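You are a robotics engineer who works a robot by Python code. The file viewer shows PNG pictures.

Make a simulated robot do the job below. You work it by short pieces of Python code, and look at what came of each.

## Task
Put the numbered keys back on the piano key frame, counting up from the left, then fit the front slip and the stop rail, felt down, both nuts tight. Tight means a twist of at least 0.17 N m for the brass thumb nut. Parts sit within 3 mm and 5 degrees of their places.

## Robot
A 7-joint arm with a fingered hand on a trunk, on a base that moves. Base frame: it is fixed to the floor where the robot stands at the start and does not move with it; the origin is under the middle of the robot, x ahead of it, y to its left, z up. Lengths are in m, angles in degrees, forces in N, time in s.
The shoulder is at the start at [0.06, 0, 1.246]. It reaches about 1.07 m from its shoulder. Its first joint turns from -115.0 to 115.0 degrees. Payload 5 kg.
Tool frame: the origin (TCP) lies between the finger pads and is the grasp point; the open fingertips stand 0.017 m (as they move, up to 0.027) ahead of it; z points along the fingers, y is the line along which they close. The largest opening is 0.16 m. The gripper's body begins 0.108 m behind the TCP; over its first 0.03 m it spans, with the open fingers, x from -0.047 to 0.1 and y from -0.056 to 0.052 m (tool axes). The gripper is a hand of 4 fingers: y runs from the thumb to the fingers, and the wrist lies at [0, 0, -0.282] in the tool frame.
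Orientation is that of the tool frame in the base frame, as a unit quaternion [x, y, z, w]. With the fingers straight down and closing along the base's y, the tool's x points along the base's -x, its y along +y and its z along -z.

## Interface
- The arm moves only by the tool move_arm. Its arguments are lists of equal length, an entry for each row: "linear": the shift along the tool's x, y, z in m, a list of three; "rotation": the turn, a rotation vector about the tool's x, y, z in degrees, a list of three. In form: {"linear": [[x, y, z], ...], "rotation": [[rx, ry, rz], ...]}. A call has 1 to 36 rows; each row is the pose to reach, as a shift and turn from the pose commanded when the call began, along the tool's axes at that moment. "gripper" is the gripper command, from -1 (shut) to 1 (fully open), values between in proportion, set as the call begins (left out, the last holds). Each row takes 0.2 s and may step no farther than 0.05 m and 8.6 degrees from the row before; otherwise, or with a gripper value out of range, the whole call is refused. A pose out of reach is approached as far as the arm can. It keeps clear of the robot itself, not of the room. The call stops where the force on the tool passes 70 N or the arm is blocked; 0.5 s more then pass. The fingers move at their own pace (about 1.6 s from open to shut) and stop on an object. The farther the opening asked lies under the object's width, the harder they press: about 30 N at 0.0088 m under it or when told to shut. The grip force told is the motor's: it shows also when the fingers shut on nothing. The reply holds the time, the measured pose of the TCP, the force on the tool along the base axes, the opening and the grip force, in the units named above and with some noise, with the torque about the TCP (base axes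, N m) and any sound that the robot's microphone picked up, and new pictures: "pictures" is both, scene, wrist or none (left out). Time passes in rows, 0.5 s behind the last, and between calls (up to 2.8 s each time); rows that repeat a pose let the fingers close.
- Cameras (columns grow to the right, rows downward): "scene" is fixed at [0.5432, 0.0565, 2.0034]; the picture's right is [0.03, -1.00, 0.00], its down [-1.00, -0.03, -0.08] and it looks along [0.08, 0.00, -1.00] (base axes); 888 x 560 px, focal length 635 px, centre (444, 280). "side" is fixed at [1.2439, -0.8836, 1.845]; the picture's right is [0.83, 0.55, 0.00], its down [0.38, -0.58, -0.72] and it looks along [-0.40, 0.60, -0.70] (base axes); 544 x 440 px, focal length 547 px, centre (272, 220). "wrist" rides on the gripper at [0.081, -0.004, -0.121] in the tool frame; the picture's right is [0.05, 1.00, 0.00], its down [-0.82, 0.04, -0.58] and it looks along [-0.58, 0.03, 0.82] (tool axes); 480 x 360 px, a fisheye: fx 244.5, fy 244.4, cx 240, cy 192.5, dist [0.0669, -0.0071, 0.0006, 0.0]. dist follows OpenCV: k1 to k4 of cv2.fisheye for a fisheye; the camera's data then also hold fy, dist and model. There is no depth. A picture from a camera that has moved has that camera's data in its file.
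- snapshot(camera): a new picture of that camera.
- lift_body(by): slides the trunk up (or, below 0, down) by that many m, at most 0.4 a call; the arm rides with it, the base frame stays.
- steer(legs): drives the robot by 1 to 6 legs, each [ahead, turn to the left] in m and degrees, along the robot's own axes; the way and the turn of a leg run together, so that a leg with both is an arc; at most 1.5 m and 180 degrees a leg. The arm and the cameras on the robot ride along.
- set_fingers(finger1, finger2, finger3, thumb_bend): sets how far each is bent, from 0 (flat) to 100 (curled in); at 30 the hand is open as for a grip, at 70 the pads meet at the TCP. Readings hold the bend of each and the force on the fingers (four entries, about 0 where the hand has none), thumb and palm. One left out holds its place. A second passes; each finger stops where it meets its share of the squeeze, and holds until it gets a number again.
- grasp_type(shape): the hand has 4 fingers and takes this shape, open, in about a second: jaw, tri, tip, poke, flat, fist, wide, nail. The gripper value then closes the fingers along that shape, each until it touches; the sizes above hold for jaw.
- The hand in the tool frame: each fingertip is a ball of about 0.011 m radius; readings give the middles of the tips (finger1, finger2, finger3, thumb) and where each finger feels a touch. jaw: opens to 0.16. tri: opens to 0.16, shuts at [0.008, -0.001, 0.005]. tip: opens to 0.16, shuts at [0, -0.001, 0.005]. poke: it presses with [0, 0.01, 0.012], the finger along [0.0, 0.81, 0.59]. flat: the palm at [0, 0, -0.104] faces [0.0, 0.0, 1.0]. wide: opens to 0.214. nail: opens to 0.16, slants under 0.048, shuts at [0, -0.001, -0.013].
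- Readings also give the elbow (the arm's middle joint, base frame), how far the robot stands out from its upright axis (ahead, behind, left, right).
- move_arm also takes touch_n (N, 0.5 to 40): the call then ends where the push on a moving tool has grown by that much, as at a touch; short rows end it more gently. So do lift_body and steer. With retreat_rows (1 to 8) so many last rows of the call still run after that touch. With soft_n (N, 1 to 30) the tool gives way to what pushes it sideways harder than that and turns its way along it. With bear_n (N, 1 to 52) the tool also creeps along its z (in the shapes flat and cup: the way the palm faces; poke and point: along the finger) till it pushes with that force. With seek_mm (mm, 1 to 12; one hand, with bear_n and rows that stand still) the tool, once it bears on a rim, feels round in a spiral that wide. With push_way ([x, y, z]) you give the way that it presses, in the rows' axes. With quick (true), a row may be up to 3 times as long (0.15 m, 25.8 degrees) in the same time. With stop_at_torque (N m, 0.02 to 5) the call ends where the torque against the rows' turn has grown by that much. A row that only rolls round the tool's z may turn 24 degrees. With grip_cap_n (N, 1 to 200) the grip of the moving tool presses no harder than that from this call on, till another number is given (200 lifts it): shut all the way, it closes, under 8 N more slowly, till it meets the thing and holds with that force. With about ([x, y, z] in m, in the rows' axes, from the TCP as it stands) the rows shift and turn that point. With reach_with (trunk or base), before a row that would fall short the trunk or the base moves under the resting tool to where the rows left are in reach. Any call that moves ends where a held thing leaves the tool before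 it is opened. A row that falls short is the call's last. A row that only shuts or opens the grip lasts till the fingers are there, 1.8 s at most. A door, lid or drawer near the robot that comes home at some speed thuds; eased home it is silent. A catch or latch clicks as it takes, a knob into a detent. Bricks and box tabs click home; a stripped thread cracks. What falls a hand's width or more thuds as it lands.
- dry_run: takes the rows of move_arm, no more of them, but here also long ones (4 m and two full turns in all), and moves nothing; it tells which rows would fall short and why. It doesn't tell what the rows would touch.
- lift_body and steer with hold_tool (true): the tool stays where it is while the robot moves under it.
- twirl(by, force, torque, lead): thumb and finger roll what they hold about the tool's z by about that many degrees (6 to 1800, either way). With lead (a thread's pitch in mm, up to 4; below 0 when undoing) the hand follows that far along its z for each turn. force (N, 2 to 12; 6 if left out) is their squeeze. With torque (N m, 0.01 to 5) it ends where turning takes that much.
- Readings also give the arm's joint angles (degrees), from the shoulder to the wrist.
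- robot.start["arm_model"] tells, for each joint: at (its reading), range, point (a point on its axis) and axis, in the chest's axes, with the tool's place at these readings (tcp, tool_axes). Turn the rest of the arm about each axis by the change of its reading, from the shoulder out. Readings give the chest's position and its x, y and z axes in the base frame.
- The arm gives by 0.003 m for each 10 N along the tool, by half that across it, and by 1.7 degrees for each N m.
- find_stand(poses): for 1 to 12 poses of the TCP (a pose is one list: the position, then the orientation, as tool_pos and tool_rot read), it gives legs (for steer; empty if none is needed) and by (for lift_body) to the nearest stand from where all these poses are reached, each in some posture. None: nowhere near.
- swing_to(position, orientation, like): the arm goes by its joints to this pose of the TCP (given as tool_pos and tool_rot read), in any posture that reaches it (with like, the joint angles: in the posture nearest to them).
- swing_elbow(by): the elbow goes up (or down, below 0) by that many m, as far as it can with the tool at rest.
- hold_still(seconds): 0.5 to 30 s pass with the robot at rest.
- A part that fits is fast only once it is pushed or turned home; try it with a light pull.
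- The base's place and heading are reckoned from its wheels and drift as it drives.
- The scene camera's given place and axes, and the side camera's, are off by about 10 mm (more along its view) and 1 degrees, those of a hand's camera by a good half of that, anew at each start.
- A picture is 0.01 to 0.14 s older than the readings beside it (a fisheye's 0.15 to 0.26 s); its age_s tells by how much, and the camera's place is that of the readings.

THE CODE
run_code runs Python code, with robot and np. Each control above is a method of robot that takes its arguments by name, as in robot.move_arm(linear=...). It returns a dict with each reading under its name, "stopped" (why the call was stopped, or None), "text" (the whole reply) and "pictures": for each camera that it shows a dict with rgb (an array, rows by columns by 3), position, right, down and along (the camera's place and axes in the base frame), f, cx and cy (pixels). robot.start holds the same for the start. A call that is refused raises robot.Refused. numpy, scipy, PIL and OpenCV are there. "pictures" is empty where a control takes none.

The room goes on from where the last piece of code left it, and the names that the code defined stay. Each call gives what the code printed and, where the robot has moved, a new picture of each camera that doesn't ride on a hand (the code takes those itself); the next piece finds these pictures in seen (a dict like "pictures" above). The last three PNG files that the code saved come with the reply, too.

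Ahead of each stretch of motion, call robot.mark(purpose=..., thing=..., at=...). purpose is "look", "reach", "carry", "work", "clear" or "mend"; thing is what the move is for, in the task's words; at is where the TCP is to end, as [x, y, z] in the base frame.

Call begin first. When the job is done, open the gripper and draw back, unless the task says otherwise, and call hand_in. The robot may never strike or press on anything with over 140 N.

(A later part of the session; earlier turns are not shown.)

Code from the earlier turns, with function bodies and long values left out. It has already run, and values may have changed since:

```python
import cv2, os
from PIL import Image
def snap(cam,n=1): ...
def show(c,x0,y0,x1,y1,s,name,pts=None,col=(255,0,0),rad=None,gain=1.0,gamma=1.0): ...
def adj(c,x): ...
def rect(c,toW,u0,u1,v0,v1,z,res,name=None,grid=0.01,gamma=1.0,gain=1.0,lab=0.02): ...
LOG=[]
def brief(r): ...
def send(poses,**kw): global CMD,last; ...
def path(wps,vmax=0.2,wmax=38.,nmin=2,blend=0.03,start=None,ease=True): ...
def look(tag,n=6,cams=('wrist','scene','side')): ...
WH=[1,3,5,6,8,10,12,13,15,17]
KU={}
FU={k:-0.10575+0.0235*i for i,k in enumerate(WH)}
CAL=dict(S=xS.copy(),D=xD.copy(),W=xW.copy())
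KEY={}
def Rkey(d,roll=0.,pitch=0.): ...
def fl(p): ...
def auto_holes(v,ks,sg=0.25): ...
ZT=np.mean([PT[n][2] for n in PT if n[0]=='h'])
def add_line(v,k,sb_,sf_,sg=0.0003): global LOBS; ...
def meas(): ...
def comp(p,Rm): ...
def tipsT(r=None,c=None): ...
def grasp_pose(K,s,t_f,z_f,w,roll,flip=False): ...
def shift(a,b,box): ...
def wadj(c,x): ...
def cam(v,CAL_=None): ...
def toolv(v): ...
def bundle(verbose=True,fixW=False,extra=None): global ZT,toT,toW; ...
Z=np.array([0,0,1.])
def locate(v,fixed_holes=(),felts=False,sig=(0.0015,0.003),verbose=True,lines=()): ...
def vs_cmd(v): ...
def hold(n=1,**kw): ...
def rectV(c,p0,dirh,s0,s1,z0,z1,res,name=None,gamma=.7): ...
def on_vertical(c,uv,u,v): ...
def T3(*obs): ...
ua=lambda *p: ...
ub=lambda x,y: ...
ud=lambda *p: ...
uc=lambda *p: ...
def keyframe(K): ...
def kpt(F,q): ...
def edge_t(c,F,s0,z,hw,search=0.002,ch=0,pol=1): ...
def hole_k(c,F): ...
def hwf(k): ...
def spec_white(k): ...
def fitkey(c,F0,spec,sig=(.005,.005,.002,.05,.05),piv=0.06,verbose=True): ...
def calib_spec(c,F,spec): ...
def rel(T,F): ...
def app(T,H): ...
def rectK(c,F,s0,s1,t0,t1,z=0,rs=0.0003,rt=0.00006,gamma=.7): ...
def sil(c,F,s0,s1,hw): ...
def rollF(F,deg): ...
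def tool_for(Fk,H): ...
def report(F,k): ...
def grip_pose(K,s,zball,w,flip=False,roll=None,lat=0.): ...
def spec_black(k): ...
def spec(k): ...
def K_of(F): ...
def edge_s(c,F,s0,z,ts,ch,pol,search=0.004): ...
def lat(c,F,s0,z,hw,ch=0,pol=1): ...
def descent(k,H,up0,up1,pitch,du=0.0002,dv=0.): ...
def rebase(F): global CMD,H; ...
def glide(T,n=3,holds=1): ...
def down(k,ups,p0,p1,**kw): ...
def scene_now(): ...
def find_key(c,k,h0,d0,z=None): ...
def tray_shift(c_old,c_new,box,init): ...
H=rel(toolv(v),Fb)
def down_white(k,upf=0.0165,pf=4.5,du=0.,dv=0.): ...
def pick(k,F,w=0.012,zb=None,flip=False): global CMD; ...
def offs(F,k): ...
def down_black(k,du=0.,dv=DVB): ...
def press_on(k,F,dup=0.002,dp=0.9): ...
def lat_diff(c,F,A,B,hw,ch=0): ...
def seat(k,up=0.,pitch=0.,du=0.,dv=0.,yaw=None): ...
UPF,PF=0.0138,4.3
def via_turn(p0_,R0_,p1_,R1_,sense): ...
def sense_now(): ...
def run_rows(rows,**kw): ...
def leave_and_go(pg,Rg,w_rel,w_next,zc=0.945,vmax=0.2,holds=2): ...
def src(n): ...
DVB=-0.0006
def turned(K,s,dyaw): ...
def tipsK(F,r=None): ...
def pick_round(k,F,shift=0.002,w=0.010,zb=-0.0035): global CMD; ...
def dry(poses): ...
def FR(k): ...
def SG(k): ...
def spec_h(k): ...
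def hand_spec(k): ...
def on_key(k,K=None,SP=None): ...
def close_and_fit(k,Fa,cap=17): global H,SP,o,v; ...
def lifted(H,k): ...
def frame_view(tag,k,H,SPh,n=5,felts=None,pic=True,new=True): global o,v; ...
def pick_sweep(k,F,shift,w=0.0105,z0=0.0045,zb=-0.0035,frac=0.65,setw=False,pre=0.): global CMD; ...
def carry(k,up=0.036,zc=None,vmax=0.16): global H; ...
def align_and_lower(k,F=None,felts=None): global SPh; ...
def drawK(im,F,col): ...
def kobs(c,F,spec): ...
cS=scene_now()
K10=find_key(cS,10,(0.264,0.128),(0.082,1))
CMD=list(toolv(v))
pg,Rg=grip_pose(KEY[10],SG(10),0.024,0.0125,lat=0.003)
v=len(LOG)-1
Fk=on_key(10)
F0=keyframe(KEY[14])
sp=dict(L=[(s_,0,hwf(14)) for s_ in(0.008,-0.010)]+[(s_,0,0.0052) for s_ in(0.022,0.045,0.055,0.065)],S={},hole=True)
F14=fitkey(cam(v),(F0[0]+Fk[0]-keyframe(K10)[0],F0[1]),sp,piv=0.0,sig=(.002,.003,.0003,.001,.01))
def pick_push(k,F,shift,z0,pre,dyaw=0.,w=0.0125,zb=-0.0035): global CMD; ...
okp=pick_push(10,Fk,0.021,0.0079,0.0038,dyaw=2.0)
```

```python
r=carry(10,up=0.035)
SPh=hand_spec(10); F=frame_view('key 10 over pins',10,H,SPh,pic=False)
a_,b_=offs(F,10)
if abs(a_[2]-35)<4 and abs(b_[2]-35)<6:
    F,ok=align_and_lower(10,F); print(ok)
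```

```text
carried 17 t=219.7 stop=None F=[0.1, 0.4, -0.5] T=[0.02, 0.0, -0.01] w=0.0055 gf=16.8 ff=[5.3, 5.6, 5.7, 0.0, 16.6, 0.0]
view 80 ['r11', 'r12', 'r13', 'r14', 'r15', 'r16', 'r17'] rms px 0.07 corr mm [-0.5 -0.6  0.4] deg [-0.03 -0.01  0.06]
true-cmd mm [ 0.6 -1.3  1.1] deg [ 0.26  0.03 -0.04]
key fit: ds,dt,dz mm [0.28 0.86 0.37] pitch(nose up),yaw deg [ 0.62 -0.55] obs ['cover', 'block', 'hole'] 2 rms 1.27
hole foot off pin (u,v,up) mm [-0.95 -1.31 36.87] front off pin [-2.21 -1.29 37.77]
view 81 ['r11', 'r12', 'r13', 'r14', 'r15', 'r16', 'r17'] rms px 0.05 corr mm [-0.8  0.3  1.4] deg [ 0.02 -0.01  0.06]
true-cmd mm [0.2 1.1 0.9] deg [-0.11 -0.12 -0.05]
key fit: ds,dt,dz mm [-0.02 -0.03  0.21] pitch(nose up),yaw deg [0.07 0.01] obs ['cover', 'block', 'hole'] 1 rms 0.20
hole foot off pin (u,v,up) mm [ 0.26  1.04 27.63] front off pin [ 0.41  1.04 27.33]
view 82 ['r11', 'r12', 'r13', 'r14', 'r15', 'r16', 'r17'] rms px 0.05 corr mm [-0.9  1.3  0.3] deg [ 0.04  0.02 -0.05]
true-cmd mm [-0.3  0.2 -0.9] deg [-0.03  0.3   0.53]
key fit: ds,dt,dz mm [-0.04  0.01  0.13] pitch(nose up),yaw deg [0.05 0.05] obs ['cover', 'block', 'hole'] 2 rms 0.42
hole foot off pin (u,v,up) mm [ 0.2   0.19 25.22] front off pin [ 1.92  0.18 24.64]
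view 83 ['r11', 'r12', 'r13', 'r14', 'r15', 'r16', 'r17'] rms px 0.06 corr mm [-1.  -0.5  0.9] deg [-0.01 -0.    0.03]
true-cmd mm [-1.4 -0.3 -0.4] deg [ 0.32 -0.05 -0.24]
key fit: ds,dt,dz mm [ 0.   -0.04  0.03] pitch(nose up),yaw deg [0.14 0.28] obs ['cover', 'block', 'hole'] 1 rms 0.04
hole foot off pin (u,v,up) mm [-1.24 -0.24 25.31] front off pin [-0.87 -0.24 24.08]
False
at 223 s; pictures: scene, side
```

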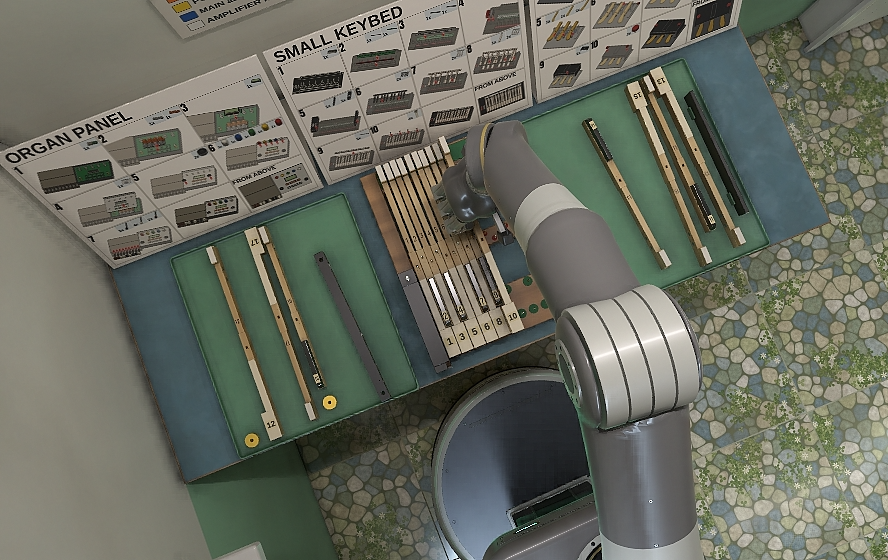

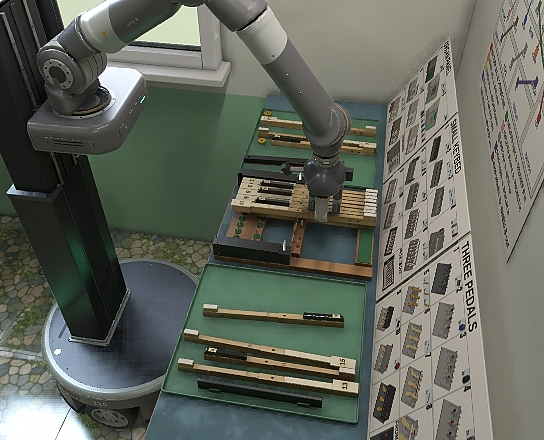

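```python
rebase(F)
r=send(down_white(10,0.0128,4.1,du=-0.0002),touch_n=3); print('lowered',brief(r))
F=frame_view('key 10 down',10,H,SPh); print(offs(F,10))
```

```text
lowered t=225.3 stop=None F=[0.6, 1.0, -0.9] T=[0.01, -0.03, 0.07] w=0.0046 gf=16.8 ff=[4.6, 5.5, 6.5, 0.1, 16.7, 0.0]
view 84 ['r11', 'r12', 'r13', 'r14', 'r15', 'r16', 'r17'] rms px 0.04 corr mm [ 0.   1.7 -0.4] deg [0.04 0.01 0.05]
true-cmd mm [1.2 0.3 0.6] deg [-0.23  0.06  0.16]
key fit: ds,dt,dz mm [ 0.06 -0.32  0.36] pitch(nose up),yaw deg [ 0.24 -0.61] obs ['cover', 'block', 'hole'] 2 rms 0.37
hole foot off pin (u,v,up) mm [ 0.76  0.1  14.28] front off pin [-0.14  0.4   5.  ]
(array([ 0.763 ,  0.0973, 14.2847]), array([-0.1441,  0.4048,  5.0045]))
at 225 s; pictures: scene, side, a.png
```

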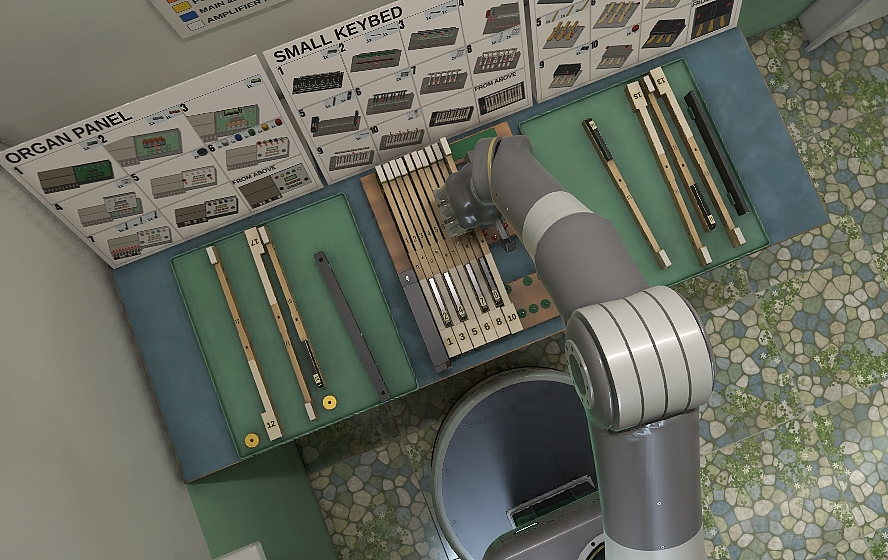

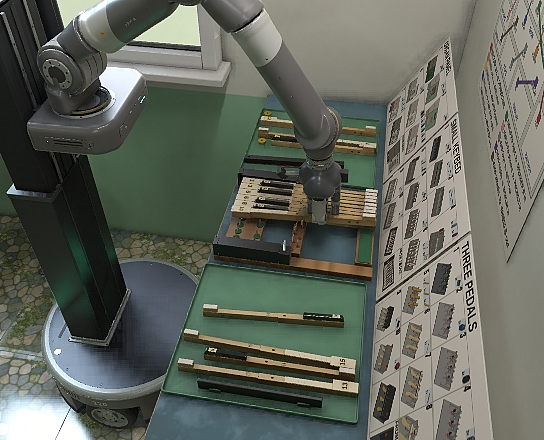

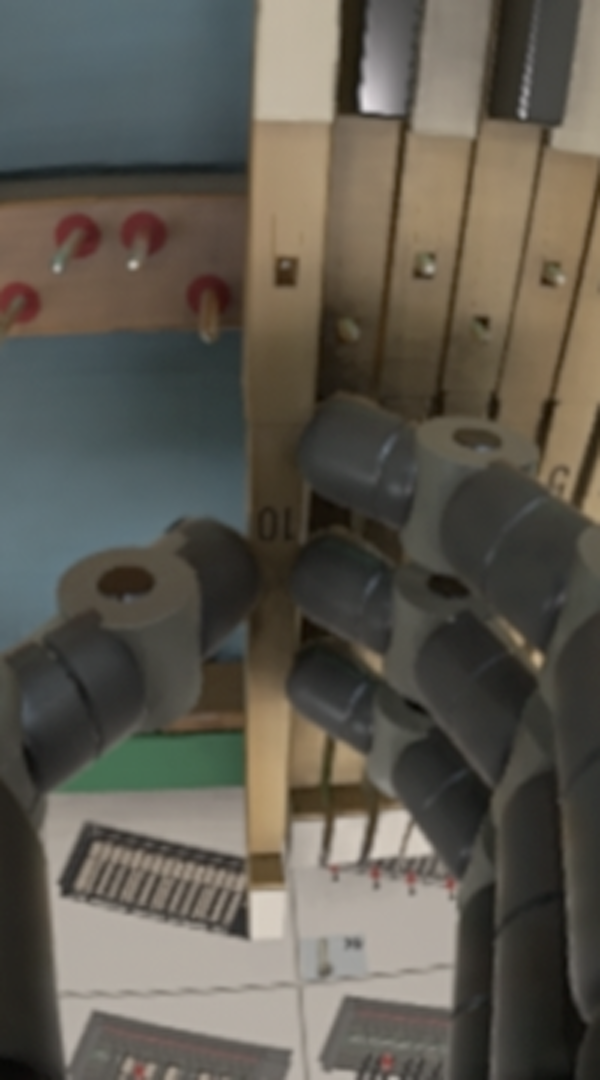

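```python
cS=scene_now()
KEY[11]=find_key(cS,11,(0.4227,0.1438),KEY[11]['d']); KEY[15]=find_key(cS,15,(0.393,0.153),(-0.017,-1)); KEY[13]=find_key(cS,13,(0.457,0.163),KEY[13]['d'])
def pick(k,F,w=0.012,zb=None):
    global CMD
    CMD=list(toolv(v)); K=K_of(F)
    s_,z_=(-0.078,0.007) if FR(k) else (SG(k),-0.004)
    pg,Rg=grip_pose(K,s_,z_ if zb is None else zb,w)
    robot.mark(purpose='reach',thing='key %d'%k,at=fl(pg))
    dz=CMD[0][2]-pg[2]
    r=send(path([(pg+Z*max(dz-0.005,dz*0.6),Rg),(pg,Rg)],vmax=0.03,wmax=20,blend=0.003)+[(pg,Rg)],touch_n=4); print('down',brief(r),r.get('touch'))
    if r['stopped'] or max(r['finger forces'])>2: return False
    r=close_and_fit(k,F)
    return r['grip_width']>0.004 and min(r['finger forces'][:3])>3
CMD=list(toolv(v)); THING,NEXT='key 10','key 11'
pg,Rg=grip_pose(KEY[11],-0.078,0.0285,0.012)
r=leave_and_go(pg,Rg,0.0125,0.012)
o=look('over key 11',n=5); v=len(LOG)-1; Fk=on_key(11); print(tipsK(Fk))
show(cam(v),120,0,340,360,3,'a.png',gamma=.8)
```

```text
key fit: ds,dt,dz mm [-0.19  0.12 -0.04] pitch(nose up),yaw deg [0.   0.03] obs ['labF', 'labB', 'sharp', 'block', 'hole'] 13 rms 1.20
11 [422.3 143.7 845.3] yaw 0.30
key fit: ds,dt,dz mm [-0.65 -0.86 -0.05] pitch(nose up),yaw deg [-0.   -0.84] obs ['cover', 'step', 'block', 'hole'] 12 rms 1.36
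15 [392.6 153.5 845.3] yaw -1.81
key fit: ds,dt,dz mm [-0.38  0.16 -0.04] pitch(nose up),yaw deg [-0.    0.18] obs ['cover', 'step', 'block', 'hole'] 12 rms 1.35
13 [456.5 162.9 845.3] yaw 0.61
released t=227.0 stop=None F=[0.3, -0.8, 0.0] T=[0.04, -0.01, -0.01] w=0.0116 gf=0.1 ff=[0.1, 0.0, 0.1, 0.0, 0.0, 0.0]
arrived 18 t=230.6 stop=None F=[-0.5, 0.2, 0.5] T=[0.04, -0.03, 0.0] w=0.0116 gf=0.1 ff=[0.0, 0.0, 0.1, 0.0, 0.0, 0.0] [46.7, 56.8, -1.4, 80.9, -7.9, 53.6, -154.5]
key fit: ds,dt,dz mm [-0.87 -0.59  1.11] pitch(nose up),yaw deg [0.   0.09] obs ['labF', 'labB', 'sharp', 'block', 'hole'] 13 rms 0.50
[[-107.5, 16.9, 28.8], [-79.5, 16.9, 28.7], [-48.5, 16.2, 27.3], [-79.6, -20.7, 26.8]]
at 231 s; pictures: scene, side, a.png
```

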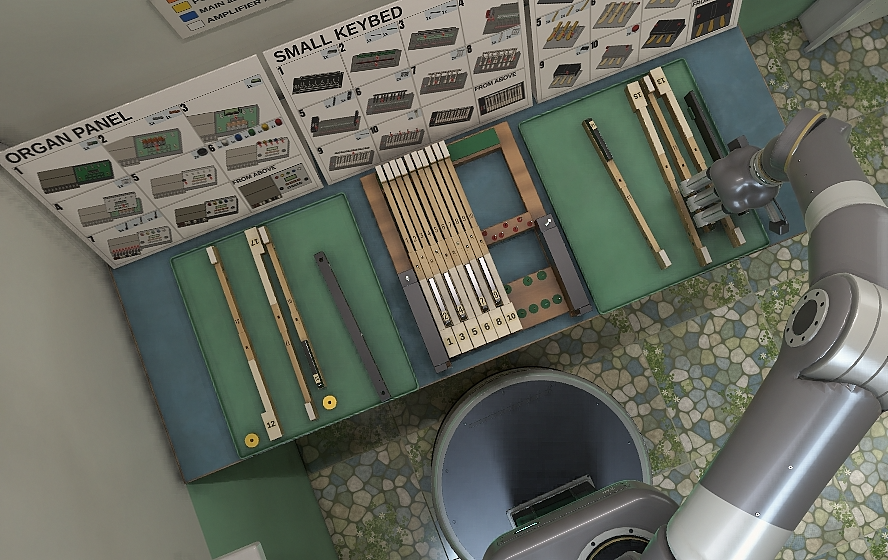

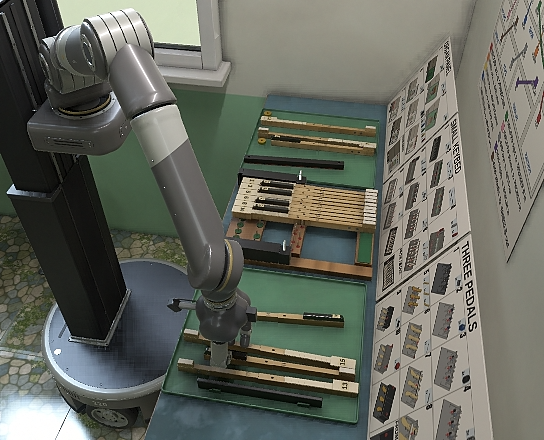

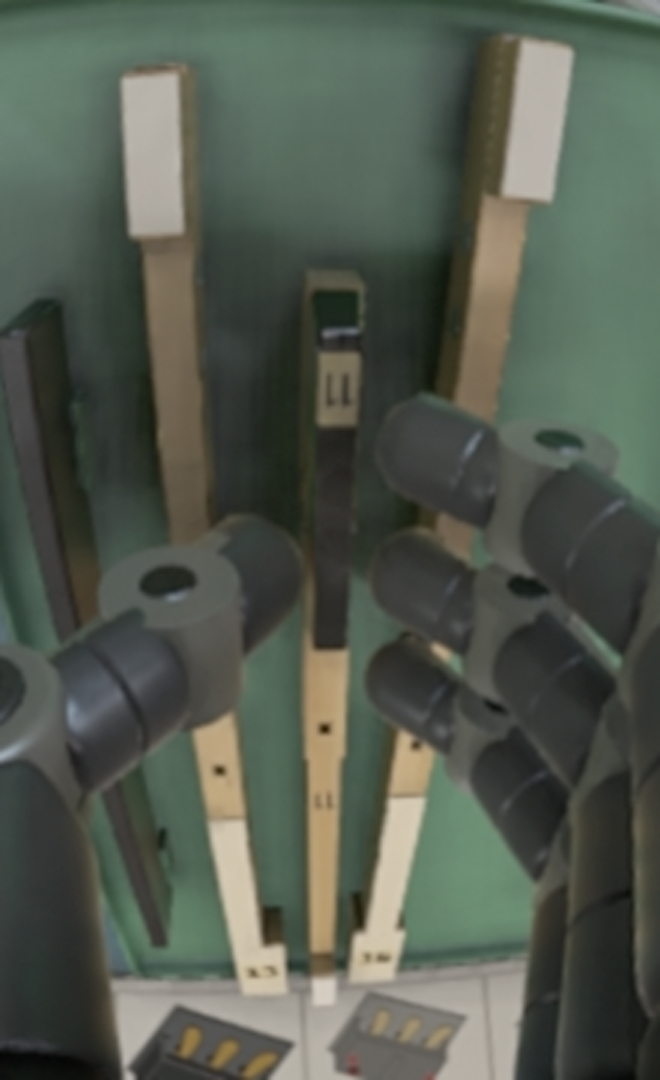

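```python
okp=pick(11,Fk); print(okp)
if okp:
    r=carry(11,up=0.035)
    SPh=hand_spec(11); F=frame_view('key 11 over pins',11,H,SPh)
```

```text
down t=232.2 stop=None F=[-0.4, 0.5, -0.3] T=[0.0, 0.0, 0.03] w=0.0116 gf=0.0 ff=[0.0, 0.0, 0.0, 0.1, 0.0, 0.0] None
closed t=233.3 stop=None F=[0.5, 0.0, -0.3] T=[-0.04, 0.05, -0.02] w=0.0049 gf=16.6 ff=[5.3, 5.3, 5.1, 0.0, 15.2, 0.1] [[0.0299, 0.0044, 0.0066], [0.0, 0.0046, 0.0062], [-0.0305, 0.0034, 0.0064], [0.0, -0.0061, 0.0058]]
key fit: ds,dt,dz mm [-0.7   1.92  1.71] pitch(nose up),yaw deg [ 0.21 -0.41] obs ['labF', 'labB', 'sharp', 'block', 'hole'] 13 rms 0.39
key fit: ds,dt,dz mm [-0.18 -0.03  0.29] pitch(nose up),yaw deg [0.08 0.01] obs ['labF', 'labB', 'sharp', 'block', 'hole'] 13 rms 0.35
tips in key frame [[-107.9, 13.5, 5.5], [-77.1, 13.2, 4.0], [-47.4, 13.8, 4.9], [-78.3, -15.2, 4.7]]
True
carried 22 t=237.8 stop=None F=[-0.3, 0.2, -0.6] T=[0.0, 0.05, 0.01] w=0.0048 gf=17.0 ff=[5.5, 5.1, 5.1, 0.0, 15.3, 0.0]
view 87 ['g12', 'g13', 'g14', 'g15', 'g16', 'g17', 'r17'] rms px 0.14 corr mm [-1.2  1.2 -0.8] deg [-0.02  0.06  0.03]
true-cmd mm [-1.7 -0.9 -1.9] deg [-0.05  0.03  0.13]
key fit: ds,dt,dz mm [ 0.09 -0.06 -0.04] pitch(nose up),yaw deg [-0.58  0.18] obs ['labF', 'labB', 'sharp', 'block', 'hole'] 3 rms 0.27
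hole foot off pin (u,v,up) mm [-2.06 -0.1  33.81] front off pin [-1.28 -0.1  32.81]
at 238 s; pictures: scene, side, a.png
```

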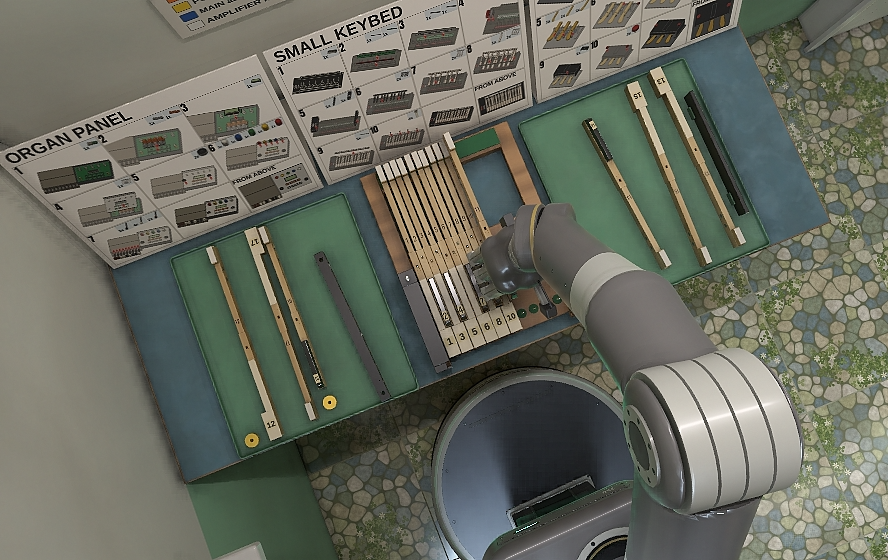

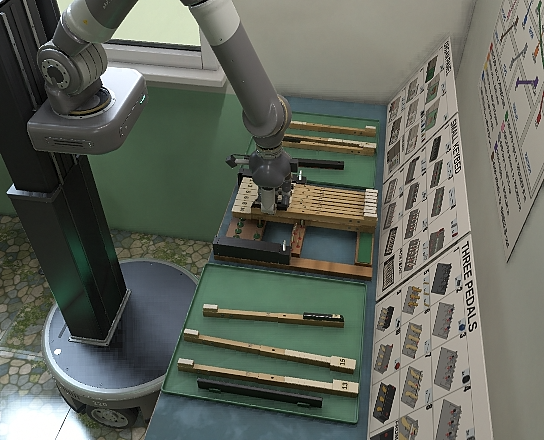

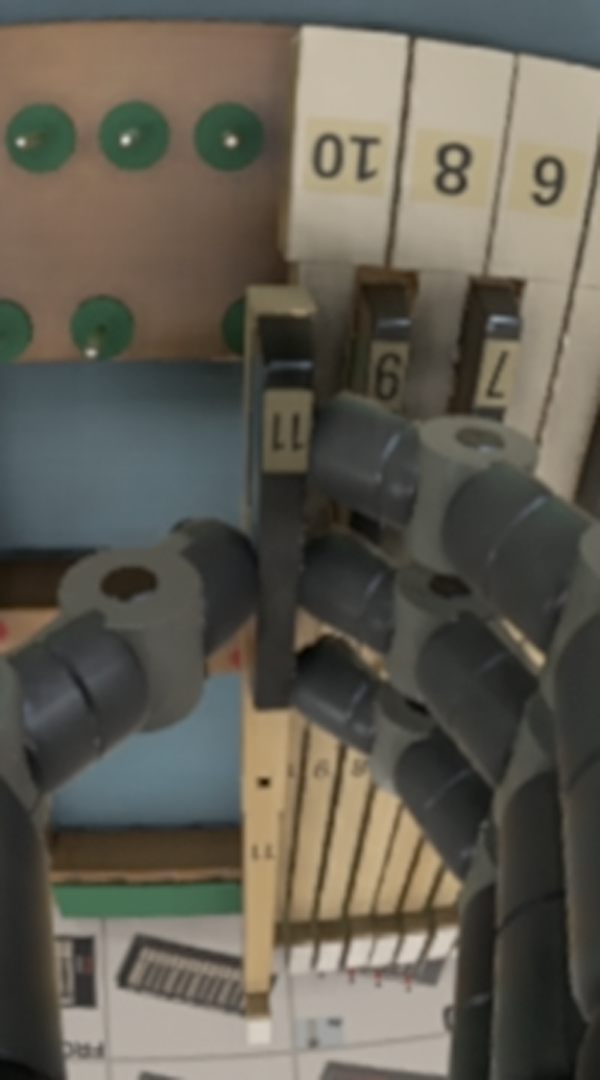

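```python
def align_and_lower(k,F=None,felts=None,du=0.):
    global SPh
    SPh=hand_spec(k); dv=DVB if FR(k) else 0.
    if F is None: F=frame_view('key %d over pins'%k,k,H,SPh,pic=False,felts=felts)
    for it in range(2):
        rebase(F); far=offs(F,k)[0][2]>29
        r=send(glide(tool_for(seat(k,0.0263 if it==0 else 0.0259,0.5 if FR(k) else 0.3,du,dv),H),n=4 if far else 2))
        F=frame_view('key %d over pin'%k,k,H,SPh,pic=False,felts=felts); a,b=offs(F,k)
        if abs(a[0]-du*1000)<1.0+0.4*it and abs(a[1]-dv*1000)<1.1+0.4*it and abs(b[0]-0.3)<1.7+0.5*it: break
    else: return F,False
    rebase(F); du_=du+0.25*(a[0]/1000-du); dv_=dv+0.25*(a[1]/1000-dv)
    r=send(down_black(k,du_,dv_) if FR(k) else down_white(k,UPF,PF,du_,dv_),touch_n=3); print('lowered',brief(r))
    F=frame_view('key %d down'%k,k,H,SPh,felts=felts); a,b=offs(F,k)
    return F,(a[2]<21 and b[2]<7.5)
F,ok=align_and_lower(11,F,du=-0.0002); print(ok)
```

```text
view 88 ['g12', 'g13', 'g14', 'g15', 'g16', 'g17'] rms px 0.08 corr mm [-0.6  0.7 -0.8] deg [0.04 0.03 0.  ]
true-cmd mm [-0.2  0.2 -0.1] deg [ 0.26 -0.2  -0.07]
key fit: ds,dt,dz mm [ 0.02  0.02 -0.04] pitch(nose up),yaw deg [-0.09  0.1 ] obs ['labF', 'labB', 'sharp', 'block', 'hole'] 3 rms 0.57
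hole foot off pin (u,v,up) mm [-0.33 -0.24 26.58] front off pin [-0.08 -0.23 24.96]
STOPPED stopped in row 10: the force on the tool changed by as much as was asked; the commanded pose now lies on the row's line, as far along as the tool got
lowered t=242.0 stop=stopped in row 10: the force on the tool changed by as much as was asked; the commanded pose now lies on the row's line, as far along as the tool got F=[0.3, -0.9, 1.9] T=[0.02, 0.05, -0.03] w=0.0057 gf=17.4 ff=[6.5, 6.1, 7.5, 0.1, 17.9, 0.0]
view 89 ['g12', 'g13', 'g14', 'g15', 'g16', 'g17', 'r12'] rms px 0.18 corr mm [-0.4  0.8 -0.5] deg [ 0.01 -0.02  0.18]
true-cmd mm [-0.7  0.8 -0.5] deg [ 0.01 -0.02  0.18]
key fit: ds,dt,dz mm [ 0.1  -0.18  0.04] pitch(nose up),yaw deg [0.49 0.19] obs ['labF', 'labB', 'sharp', 'block', 'hole'] 4 rms 0.91
hole foot off pin (u,v,up) mm [-0.34 -1.37  8.85] front off pin [ 0.5  -1.35  6.61]
True
at 242 s; pictures: scene, side, a.png
```

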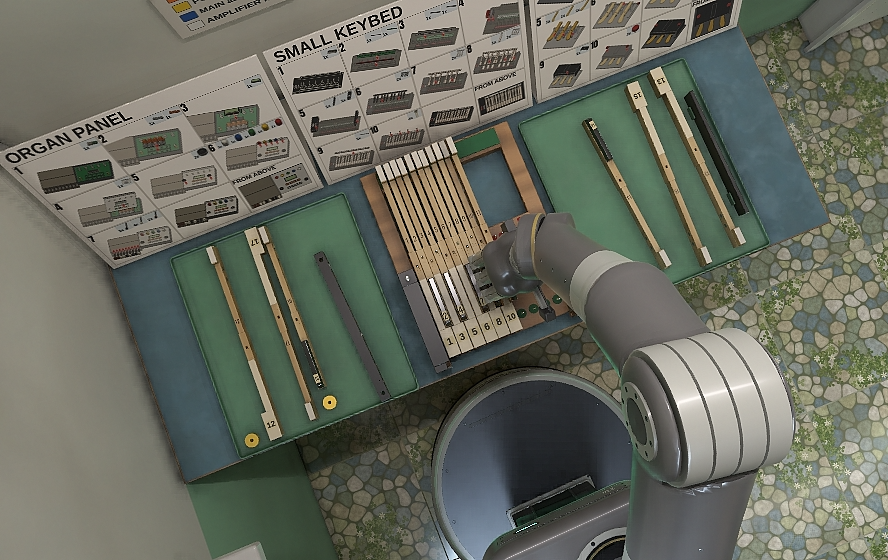

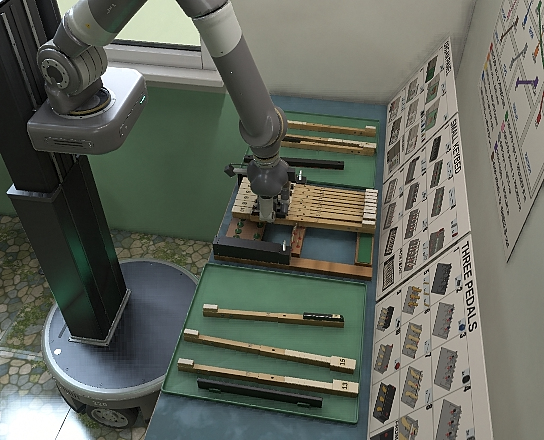

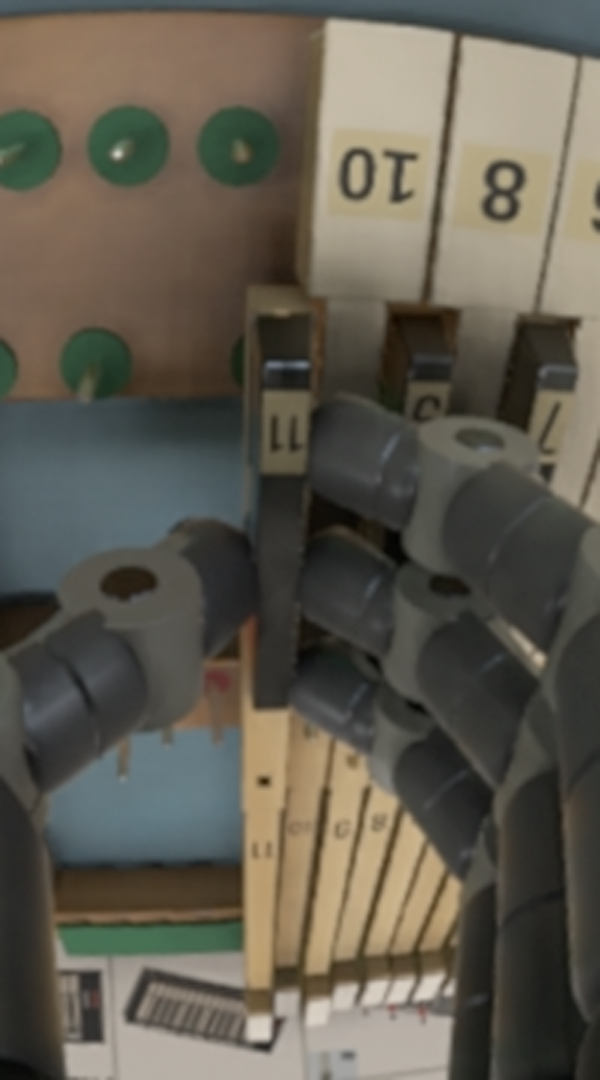

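```python
cS=scene_now(); KEY[12]=find_key(cS,12,KEY[12]['h'][:2],KEY[12]['d'])
CMD=list(toolv(v)); THING,NEXT='key 11','key 12'
pg,Rg=grip_pose(KEY[12],SG(12),0.024,0.013)
r=leave_and_go(pg,Rg,0.010,0.0135)
o=look('over key 12',n=5); v=len(LOG)-1; Fk=on_key(12); print(tipsK(Fk))
okp=pick(12,Fk,w=0.0135,zb=-0.0035); print(okp)
```

```text
key fit: ds,dt,dz mm [ 0.02 -0.07 -0.05] pitch(nose up),yaw deg [0.   0.11] obs ['cover', 'step', 'block', 'hole'] 13 rms 0.78
12 [-452.3  128.7  845.3] yaw -0.30
released t=243.5 stop=None F=[-0.4, 0.1, 0.5] T=[-0.04, 0.0, 0.02] w=0.0106 gf=0.1 ff=[0.0, 0.1, 0.0, 0.0, 0.0, 0.0]
arrived 20 t=247.5 stop=None F=[0.2, -0.5, -0.2] T=[-0.02, 0.01, -0.03] w=0.0146 gf=0.2 ff=[0.0, 0.0, 0.0, 0.0, 0.0, 0.0] [-35.3, 66.4, -1.9, 60.7, -7.8, 58.5, -74.0]
key fit: ds,dt,dz mm [0.81 0.51 2.26] pitch(nose up),yaw deg [ 0.   -0.34] obs ['cover', 'step', 'block', 'hole'] 13 rms 0.45
[[33.8, 17.8, 27.2], [63.3, 17.9, 27.8], [94.1, 18.4, 27.0], [64.1, -19.3, 25.8]]
down t=249.6 stop=None F=[0.6, -1.0, 0.5] T=[-0.01, -0.01, 0.01] w=0.0146 gf=0.0 ff=[0.0, 0.0, 0.0, 0.0, 0.0, 0.1] None
closed t=250.7 stop=None F=[-0.9, -1.3, 0.2] T=[0.01, -0.02, 0.02] w=0.0071 gf=17.0 ff=[3.9, 4.7, 4.5, 0.0, 13.1, 0.1] [[0.03, 0.0055, 0.005], [0.0002, 0.0065, 0.005], [-0.0294, 0.0054, 0.005], [-0.0002, -0.0048, 0.0051]]
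key fit: ds,dt,dz mm [-0.31 -0.46 -3.35] pitch(nose up),yaw deg [-0.   -0.06] obs ['cover', 'step', 'block', 'hole'] 13 rms 0.55
key fit: ds,dt,dz mm [ 0.01  0.   -0.04] pitch(nose up),yaw deg [-0.01 -0.  ] obs ['cover', 'step', 'block', 'hole'] 13 rms 0.55
tips in key frame [[35.9, 14.2, -3.6], [66.3, 14.0, -3.2], [96.0, 13.9, -3.4], [66.1, -14.8, -4.2]]
True
at 251 s; pictures: scene, side, a.png
```

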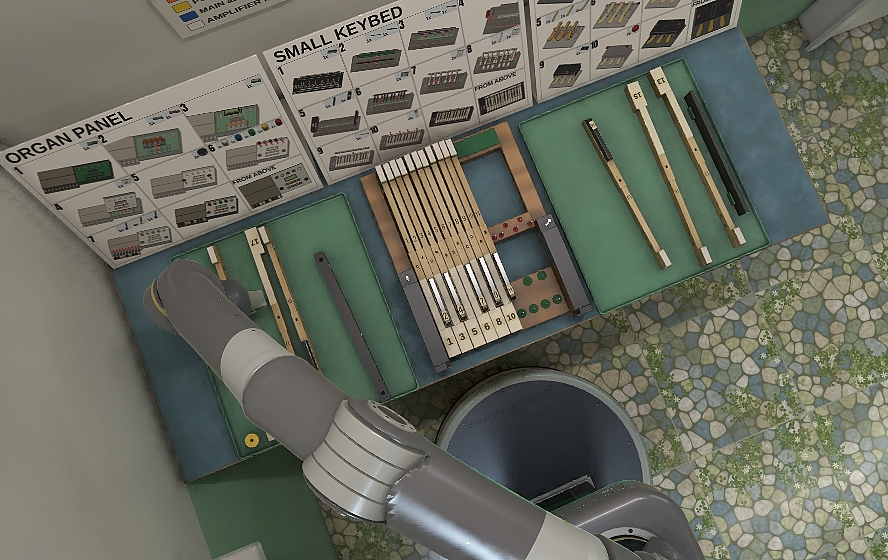

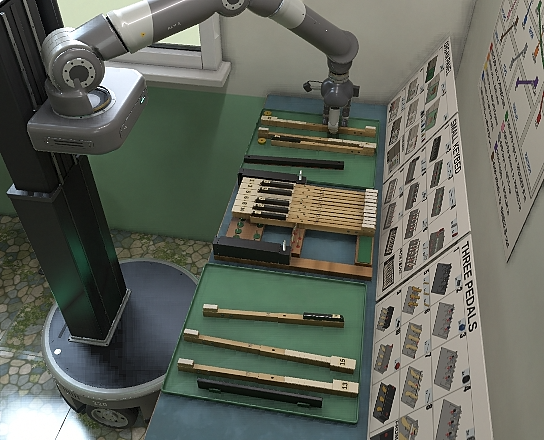

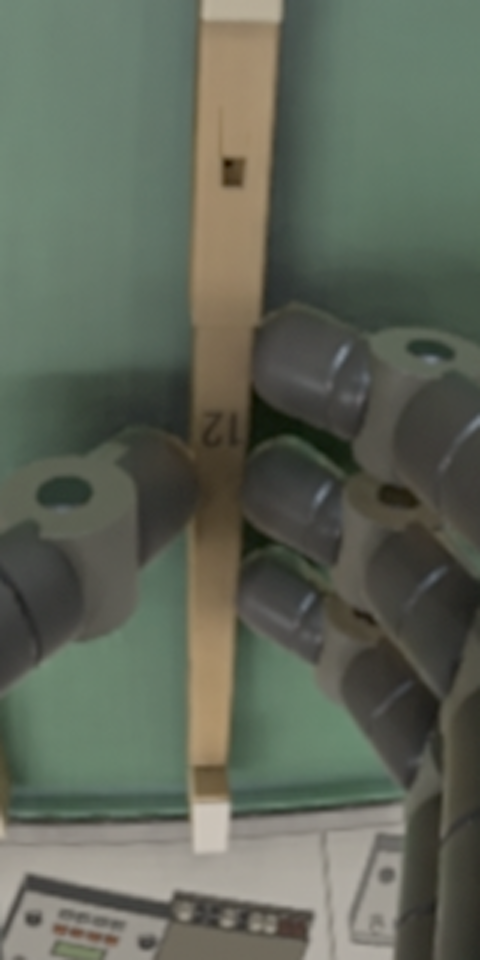

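```python
r=carry(12,up=0.035)
SPh=hand_spec(12); F=frame_view('key 12 over pins',12,H,SPh,pic=False)
a_,b_=offs(F,12)
if abs(a_[2]-35)<4 and abs(b_[2]-35)<6:
    F,ok=align_and_lower(12,F); print(ok)
show(cam(v),40,0,440,200,3,'b.png',gamma=.8)
```

```text
carried 25 t=256.0 stop=None F=[0.4, 0.7, -1.2] T=[0.01, -0.01, 0.01] w=0.0073 gf=16.3 ff=[4.5, 5.1, 4.9, 0.0, 14.5, 0.0]
view 92 ['r13', 'r14', 'r15', 'r16', 'r17'] rms px 0.05 corr mm [-0.2  0.4  0.3] deg [0.02 0.   0.02]
true-cmd mm [ 1.3 -0.6 -1.9] deg [-0.01 -0.15 -0.1 ]
key fit: ds,dt,dz mm [0.18 0.36 0.49] pitch(nose up),yaw deg [ 0.48 -0.8 ] obs ['cover', 'block', 'hole'] 2 rms 0.92
hole foot off pin (u,v,up) mm [-0.07 -0.83 34.14] front off pin [-2.13 -0.74 35.36]
view 93 ['r13', 'r14', 'r15', 'r16', 'r17'] rms px 0.04 corr mm [-0.9  1.6  2. ] deg [0.06 0.01 0.03]
true-cmd mm [-0.6  1.6  0.4] deg [-0.16 -0.14  0.02]
key fit: ds,dt,dz mm [-0.05 -0.25  0.22] pitch(nose up),yaw deg [-0.45 -0.61] obs ['cover', 'block', 'hole'] 2 rms 0.28
hole foot off pin (u,v,up) mm [-0.99  1.62 26.56] front off pin [-2.24  1.68 25.05]
view 94 ['r13', 'r14', 'r15', 'r16', 'r17'] rms px 0.03 corr mm [-0.1  0.3  0.1] deg [0.01 0.   0.  ]
true-cmd mm [-0.4  0.5 -0.2] deg [ 0.48  0.33 -0.08]
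key fit: ds,dt,dz mm [-0.02 -0.03  0.11] pitch(nose up),yaw deg [ 0.04 -0.01] obs ['cover', 'block', 'hole'] 1 rms 0.11
hole foot off pin (u,v,up) mm [-0.56  0.63 25.26] front off pin [-0.56  0.64 23.4 ]
lowered t=260.3 stop=None F=[0.2, 0.6, 0.0] T=[-0.07, 0.09, -0.1] w=0.0074 gf=16.8 ff=[6.4, 5.8, 4.3, 0.0, 16.6, 0.0]
view 95 ['r13', 'r14', 'r15', 'r16', 'r17'] rms px 0.06 corr mm [-0.4 -0.1  0.9] deg [-0.    0.02 -0.04]
true-cmd mm [-0.1 -1.   0.3] deg [-0.36 -0.01  0.23]
key fit: ds,dt,dz mm [ 0.12 -0.01  0.27] pitch(nose up),yaw deg [0.98 0.09] obs ['cover', 'block', 'hole'] 1 rms 0.27
hole foot off pin (u,v,up) mm [ 0.17 -1.29 15.86] front off pin [ 1.25 -1.13  8.31]
False
at 260 s; pictures: scene, side, a.png, b.png
```

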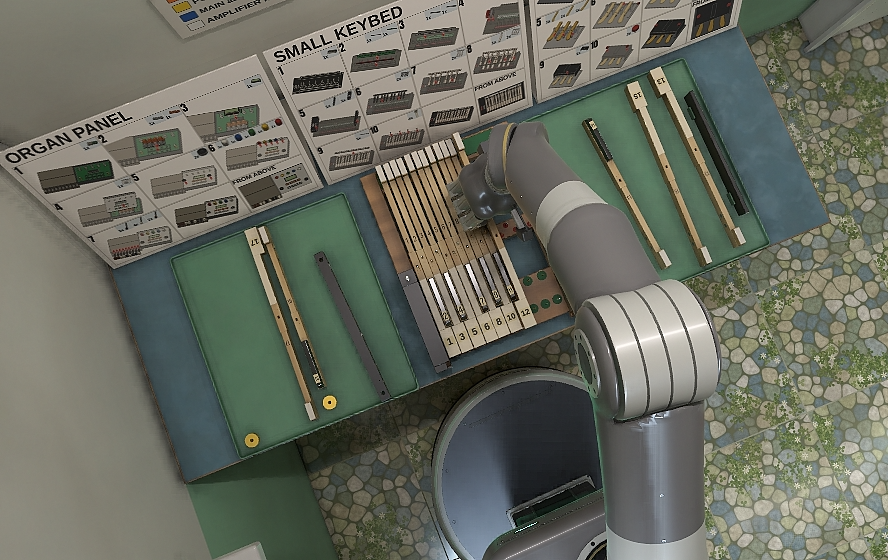

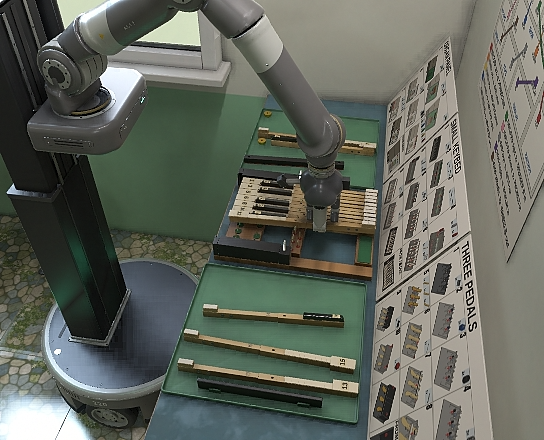

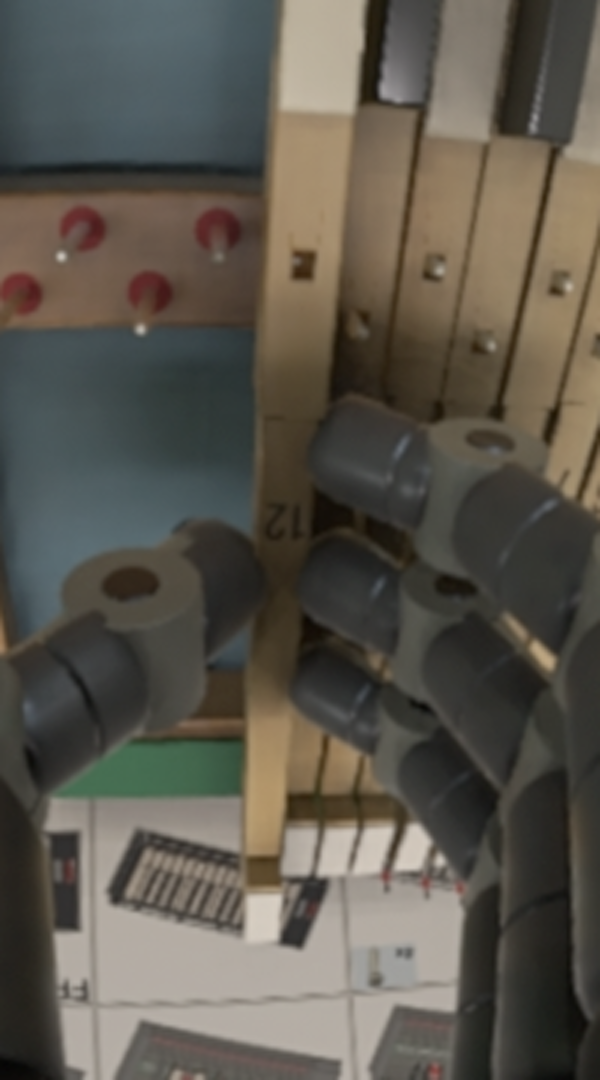

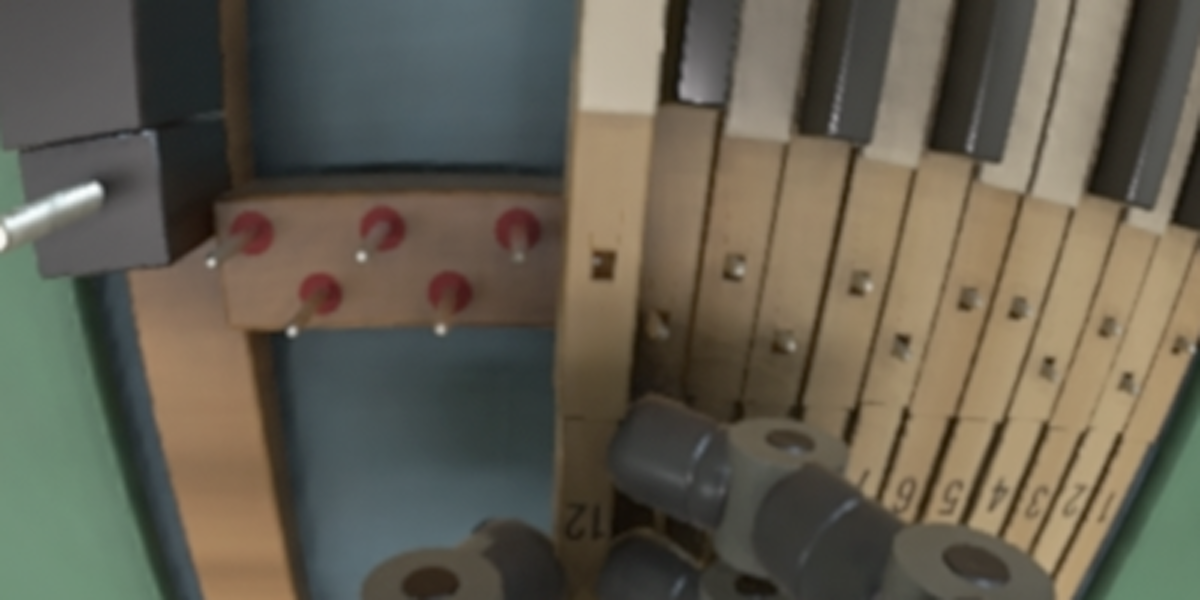

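```python
def side_check(k,F=None):
    cD=adj(snap('side',8),CAL['D']); cS=adj(snap('scene',6),CAL['S'])
    hw=0.0113 if k in WH else 0.0062
    im=rectV(cD,(FU[k]+hw,0.),(0,1),-0.04,0.36,0.84,0.92,0.0003,None,gamma=.7); im2=im.copy()
    if F is not None:
        t_=-(FU[k]-KU[k])-hw; s0=-0.172 if k in WH else -0.133
        for z_ in(-0.02,0.002 if k in WH else 0):
            q=toT(kpt(F,[[s0,t_,z_],[s0+0.05,t_,z_]])); pp=np.c_[(q[:,1]+0.04)/0.0003,(0.92-q[:,2])/0.0003]
            cv2.polylines(im2,[np.int32(pp*16)],False,(255,0,0),1,cv2.LINE_AA,4)
    Image.fromarray(np.vstack([im,im2])).save('a.png')
    rect(cS,toW,FU[k]-0.07,FU[k]+0.05,-0.04,0.08,0.885,0.00015,'b.png',gamma=.9)
side_check(12,F)
r=hold(3); print(brief(r),r.get('touch'))
```

```text
t=261.1 stop=None F=[-0.1, 0.8, -0.6] T=[0.01, 0.03, -0.09] w=0.0075 gf=17.3 ff=[6.0, 5.9, 4.8, 0.0, 16.2, 0.1] [[0.0308, 0.0056, 0.0049], [-0.0006, 0.0049, 0.0042], [-0.03, 0.0054, 0.0049], [-0.0004, -0.0046, 0.0039]]
at 261 s; pictures: scene, side, a.png, b.png
```

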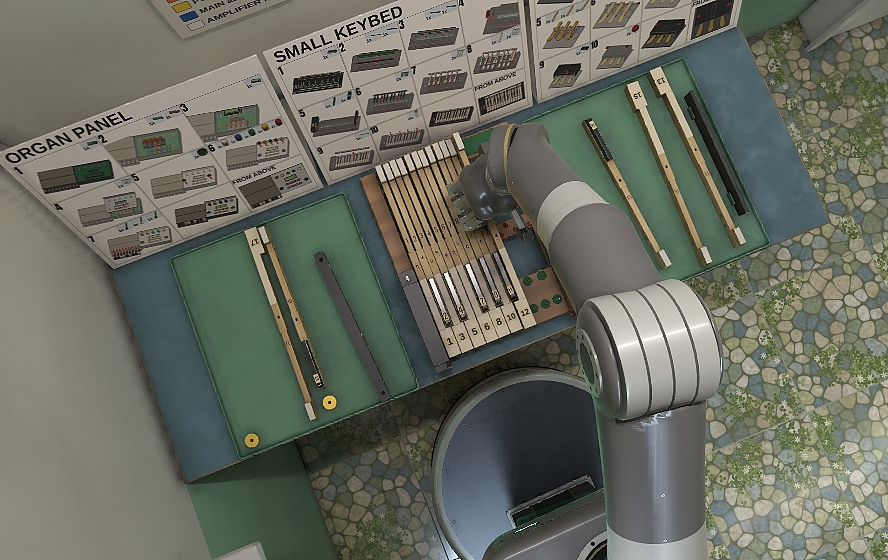

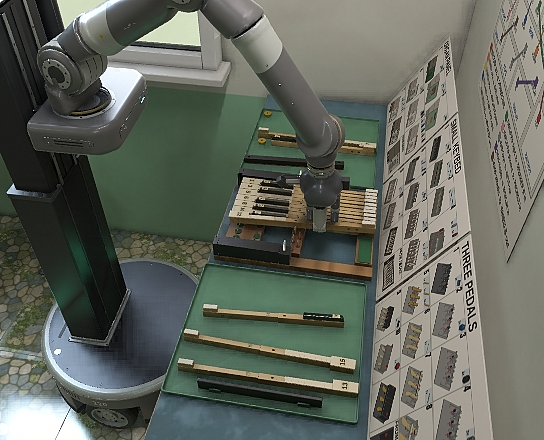

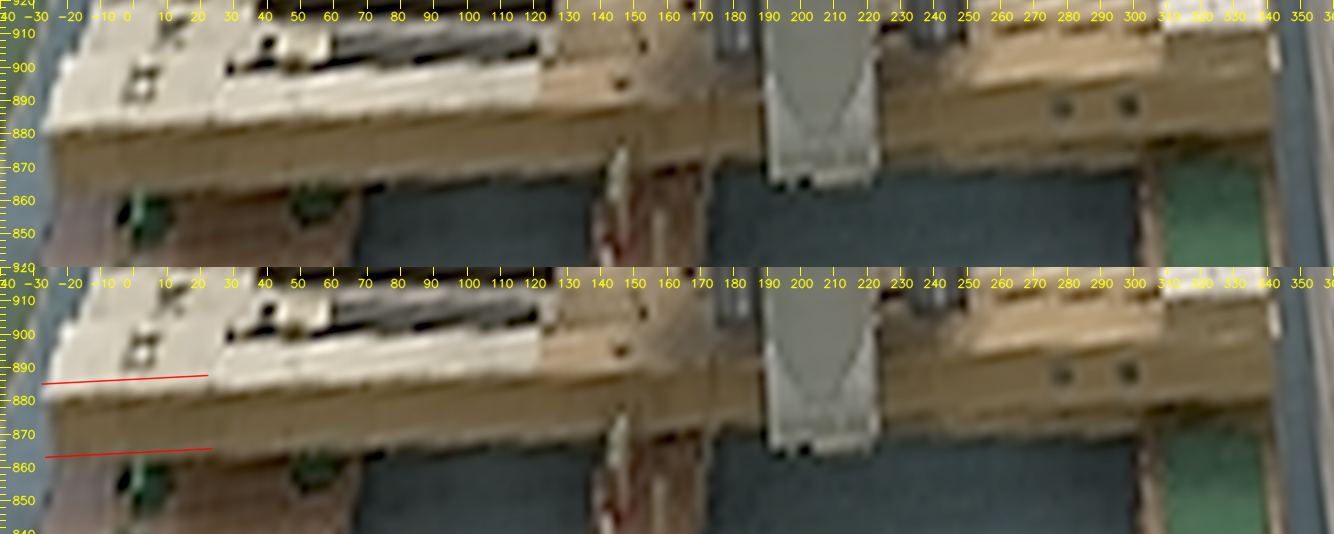

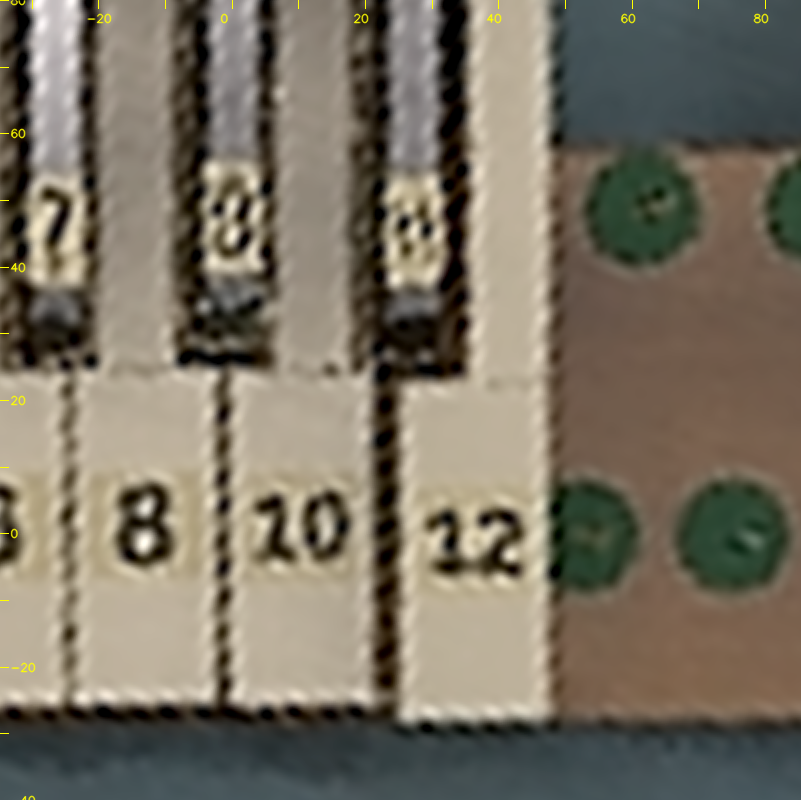

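```python
F=frame_view('key 12 down',12,H,SPh,pic=False)
a_,b_=offs(F,12); rebase(F); p0_=-np.degrees(np.arcsin(-F[1][2,0])); print(p0_)
r=send(glide(tool_for(seat(12,a_[2]/1000-0.0012,p0_+0.9,0.,-0.0004,yaw=-0.15),H),n=3,holds=0),touch_n=3); print(brief(r),r.get('touch'))
F=frame_view('key 12 down',12,H,SPh,pic=False); side_check(12,F)
```

```text
view 96 ['r13', 'r14', 'r15', 'r16', 'r17'] rms px 0.06 corr mm [-0.7  0.3 -0.7] deg [0.   0.02 0.07]
true-cmd mm [ 0.1 -0.3 -0.9] deg [-0.47 -0.09  0.13]
key fit: ds,dt,dz mm [ 0.11 -0.02  0.45] pitch(nose up),yaw deg [ 0.94 -0.16] obs ['cover', 'block', 'hole'] 2 rms 0.46
hole foot off pin (u,v,up) mm [-0.   -0.7  14.94] front off pin [ 0.19 -0.52  7.55]
2.889471077452594
t=262.2 stop=None F=[0.2, -0.3, -0.3] T=[0.0, -0.05, -0.06] w=0.0075 gf=17.1 ff=[5.6, 5.7, 5.0, 0.0, 16.6, 0.0] [[0.0315, 0.0058, 0.0047], [-0.0001, 0.0042, 0.0056], [-0.0305, 0.0045, 0.0044], [0.0005, -0.0053, 0.0046]]
view 97 ['r13', 'r14', 'r15', 'r16', 'r17'] rms px 0.03 corr mm [-0.4 -0.3  0. ] deg [-0.01  0.01  0.02]
true-cmd mm [ 0.4 -0.3 -0.2] deg [0.08 0.13 0.08]
key fit: ds,dt,dz mm [ 0.04 -0.11  0.26] pitch(nose up),yaw deg [0.19 0.04] obs ['cover', 'block', 'hole'] 2 rms 0.22
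hole foot off pin (u,v,up) mm [ 0.6  -0.76 13.96] front off pin [ 0.5  -0.46  4.58]
at 262 s; pictures: scene, side, a.png, b.png
```

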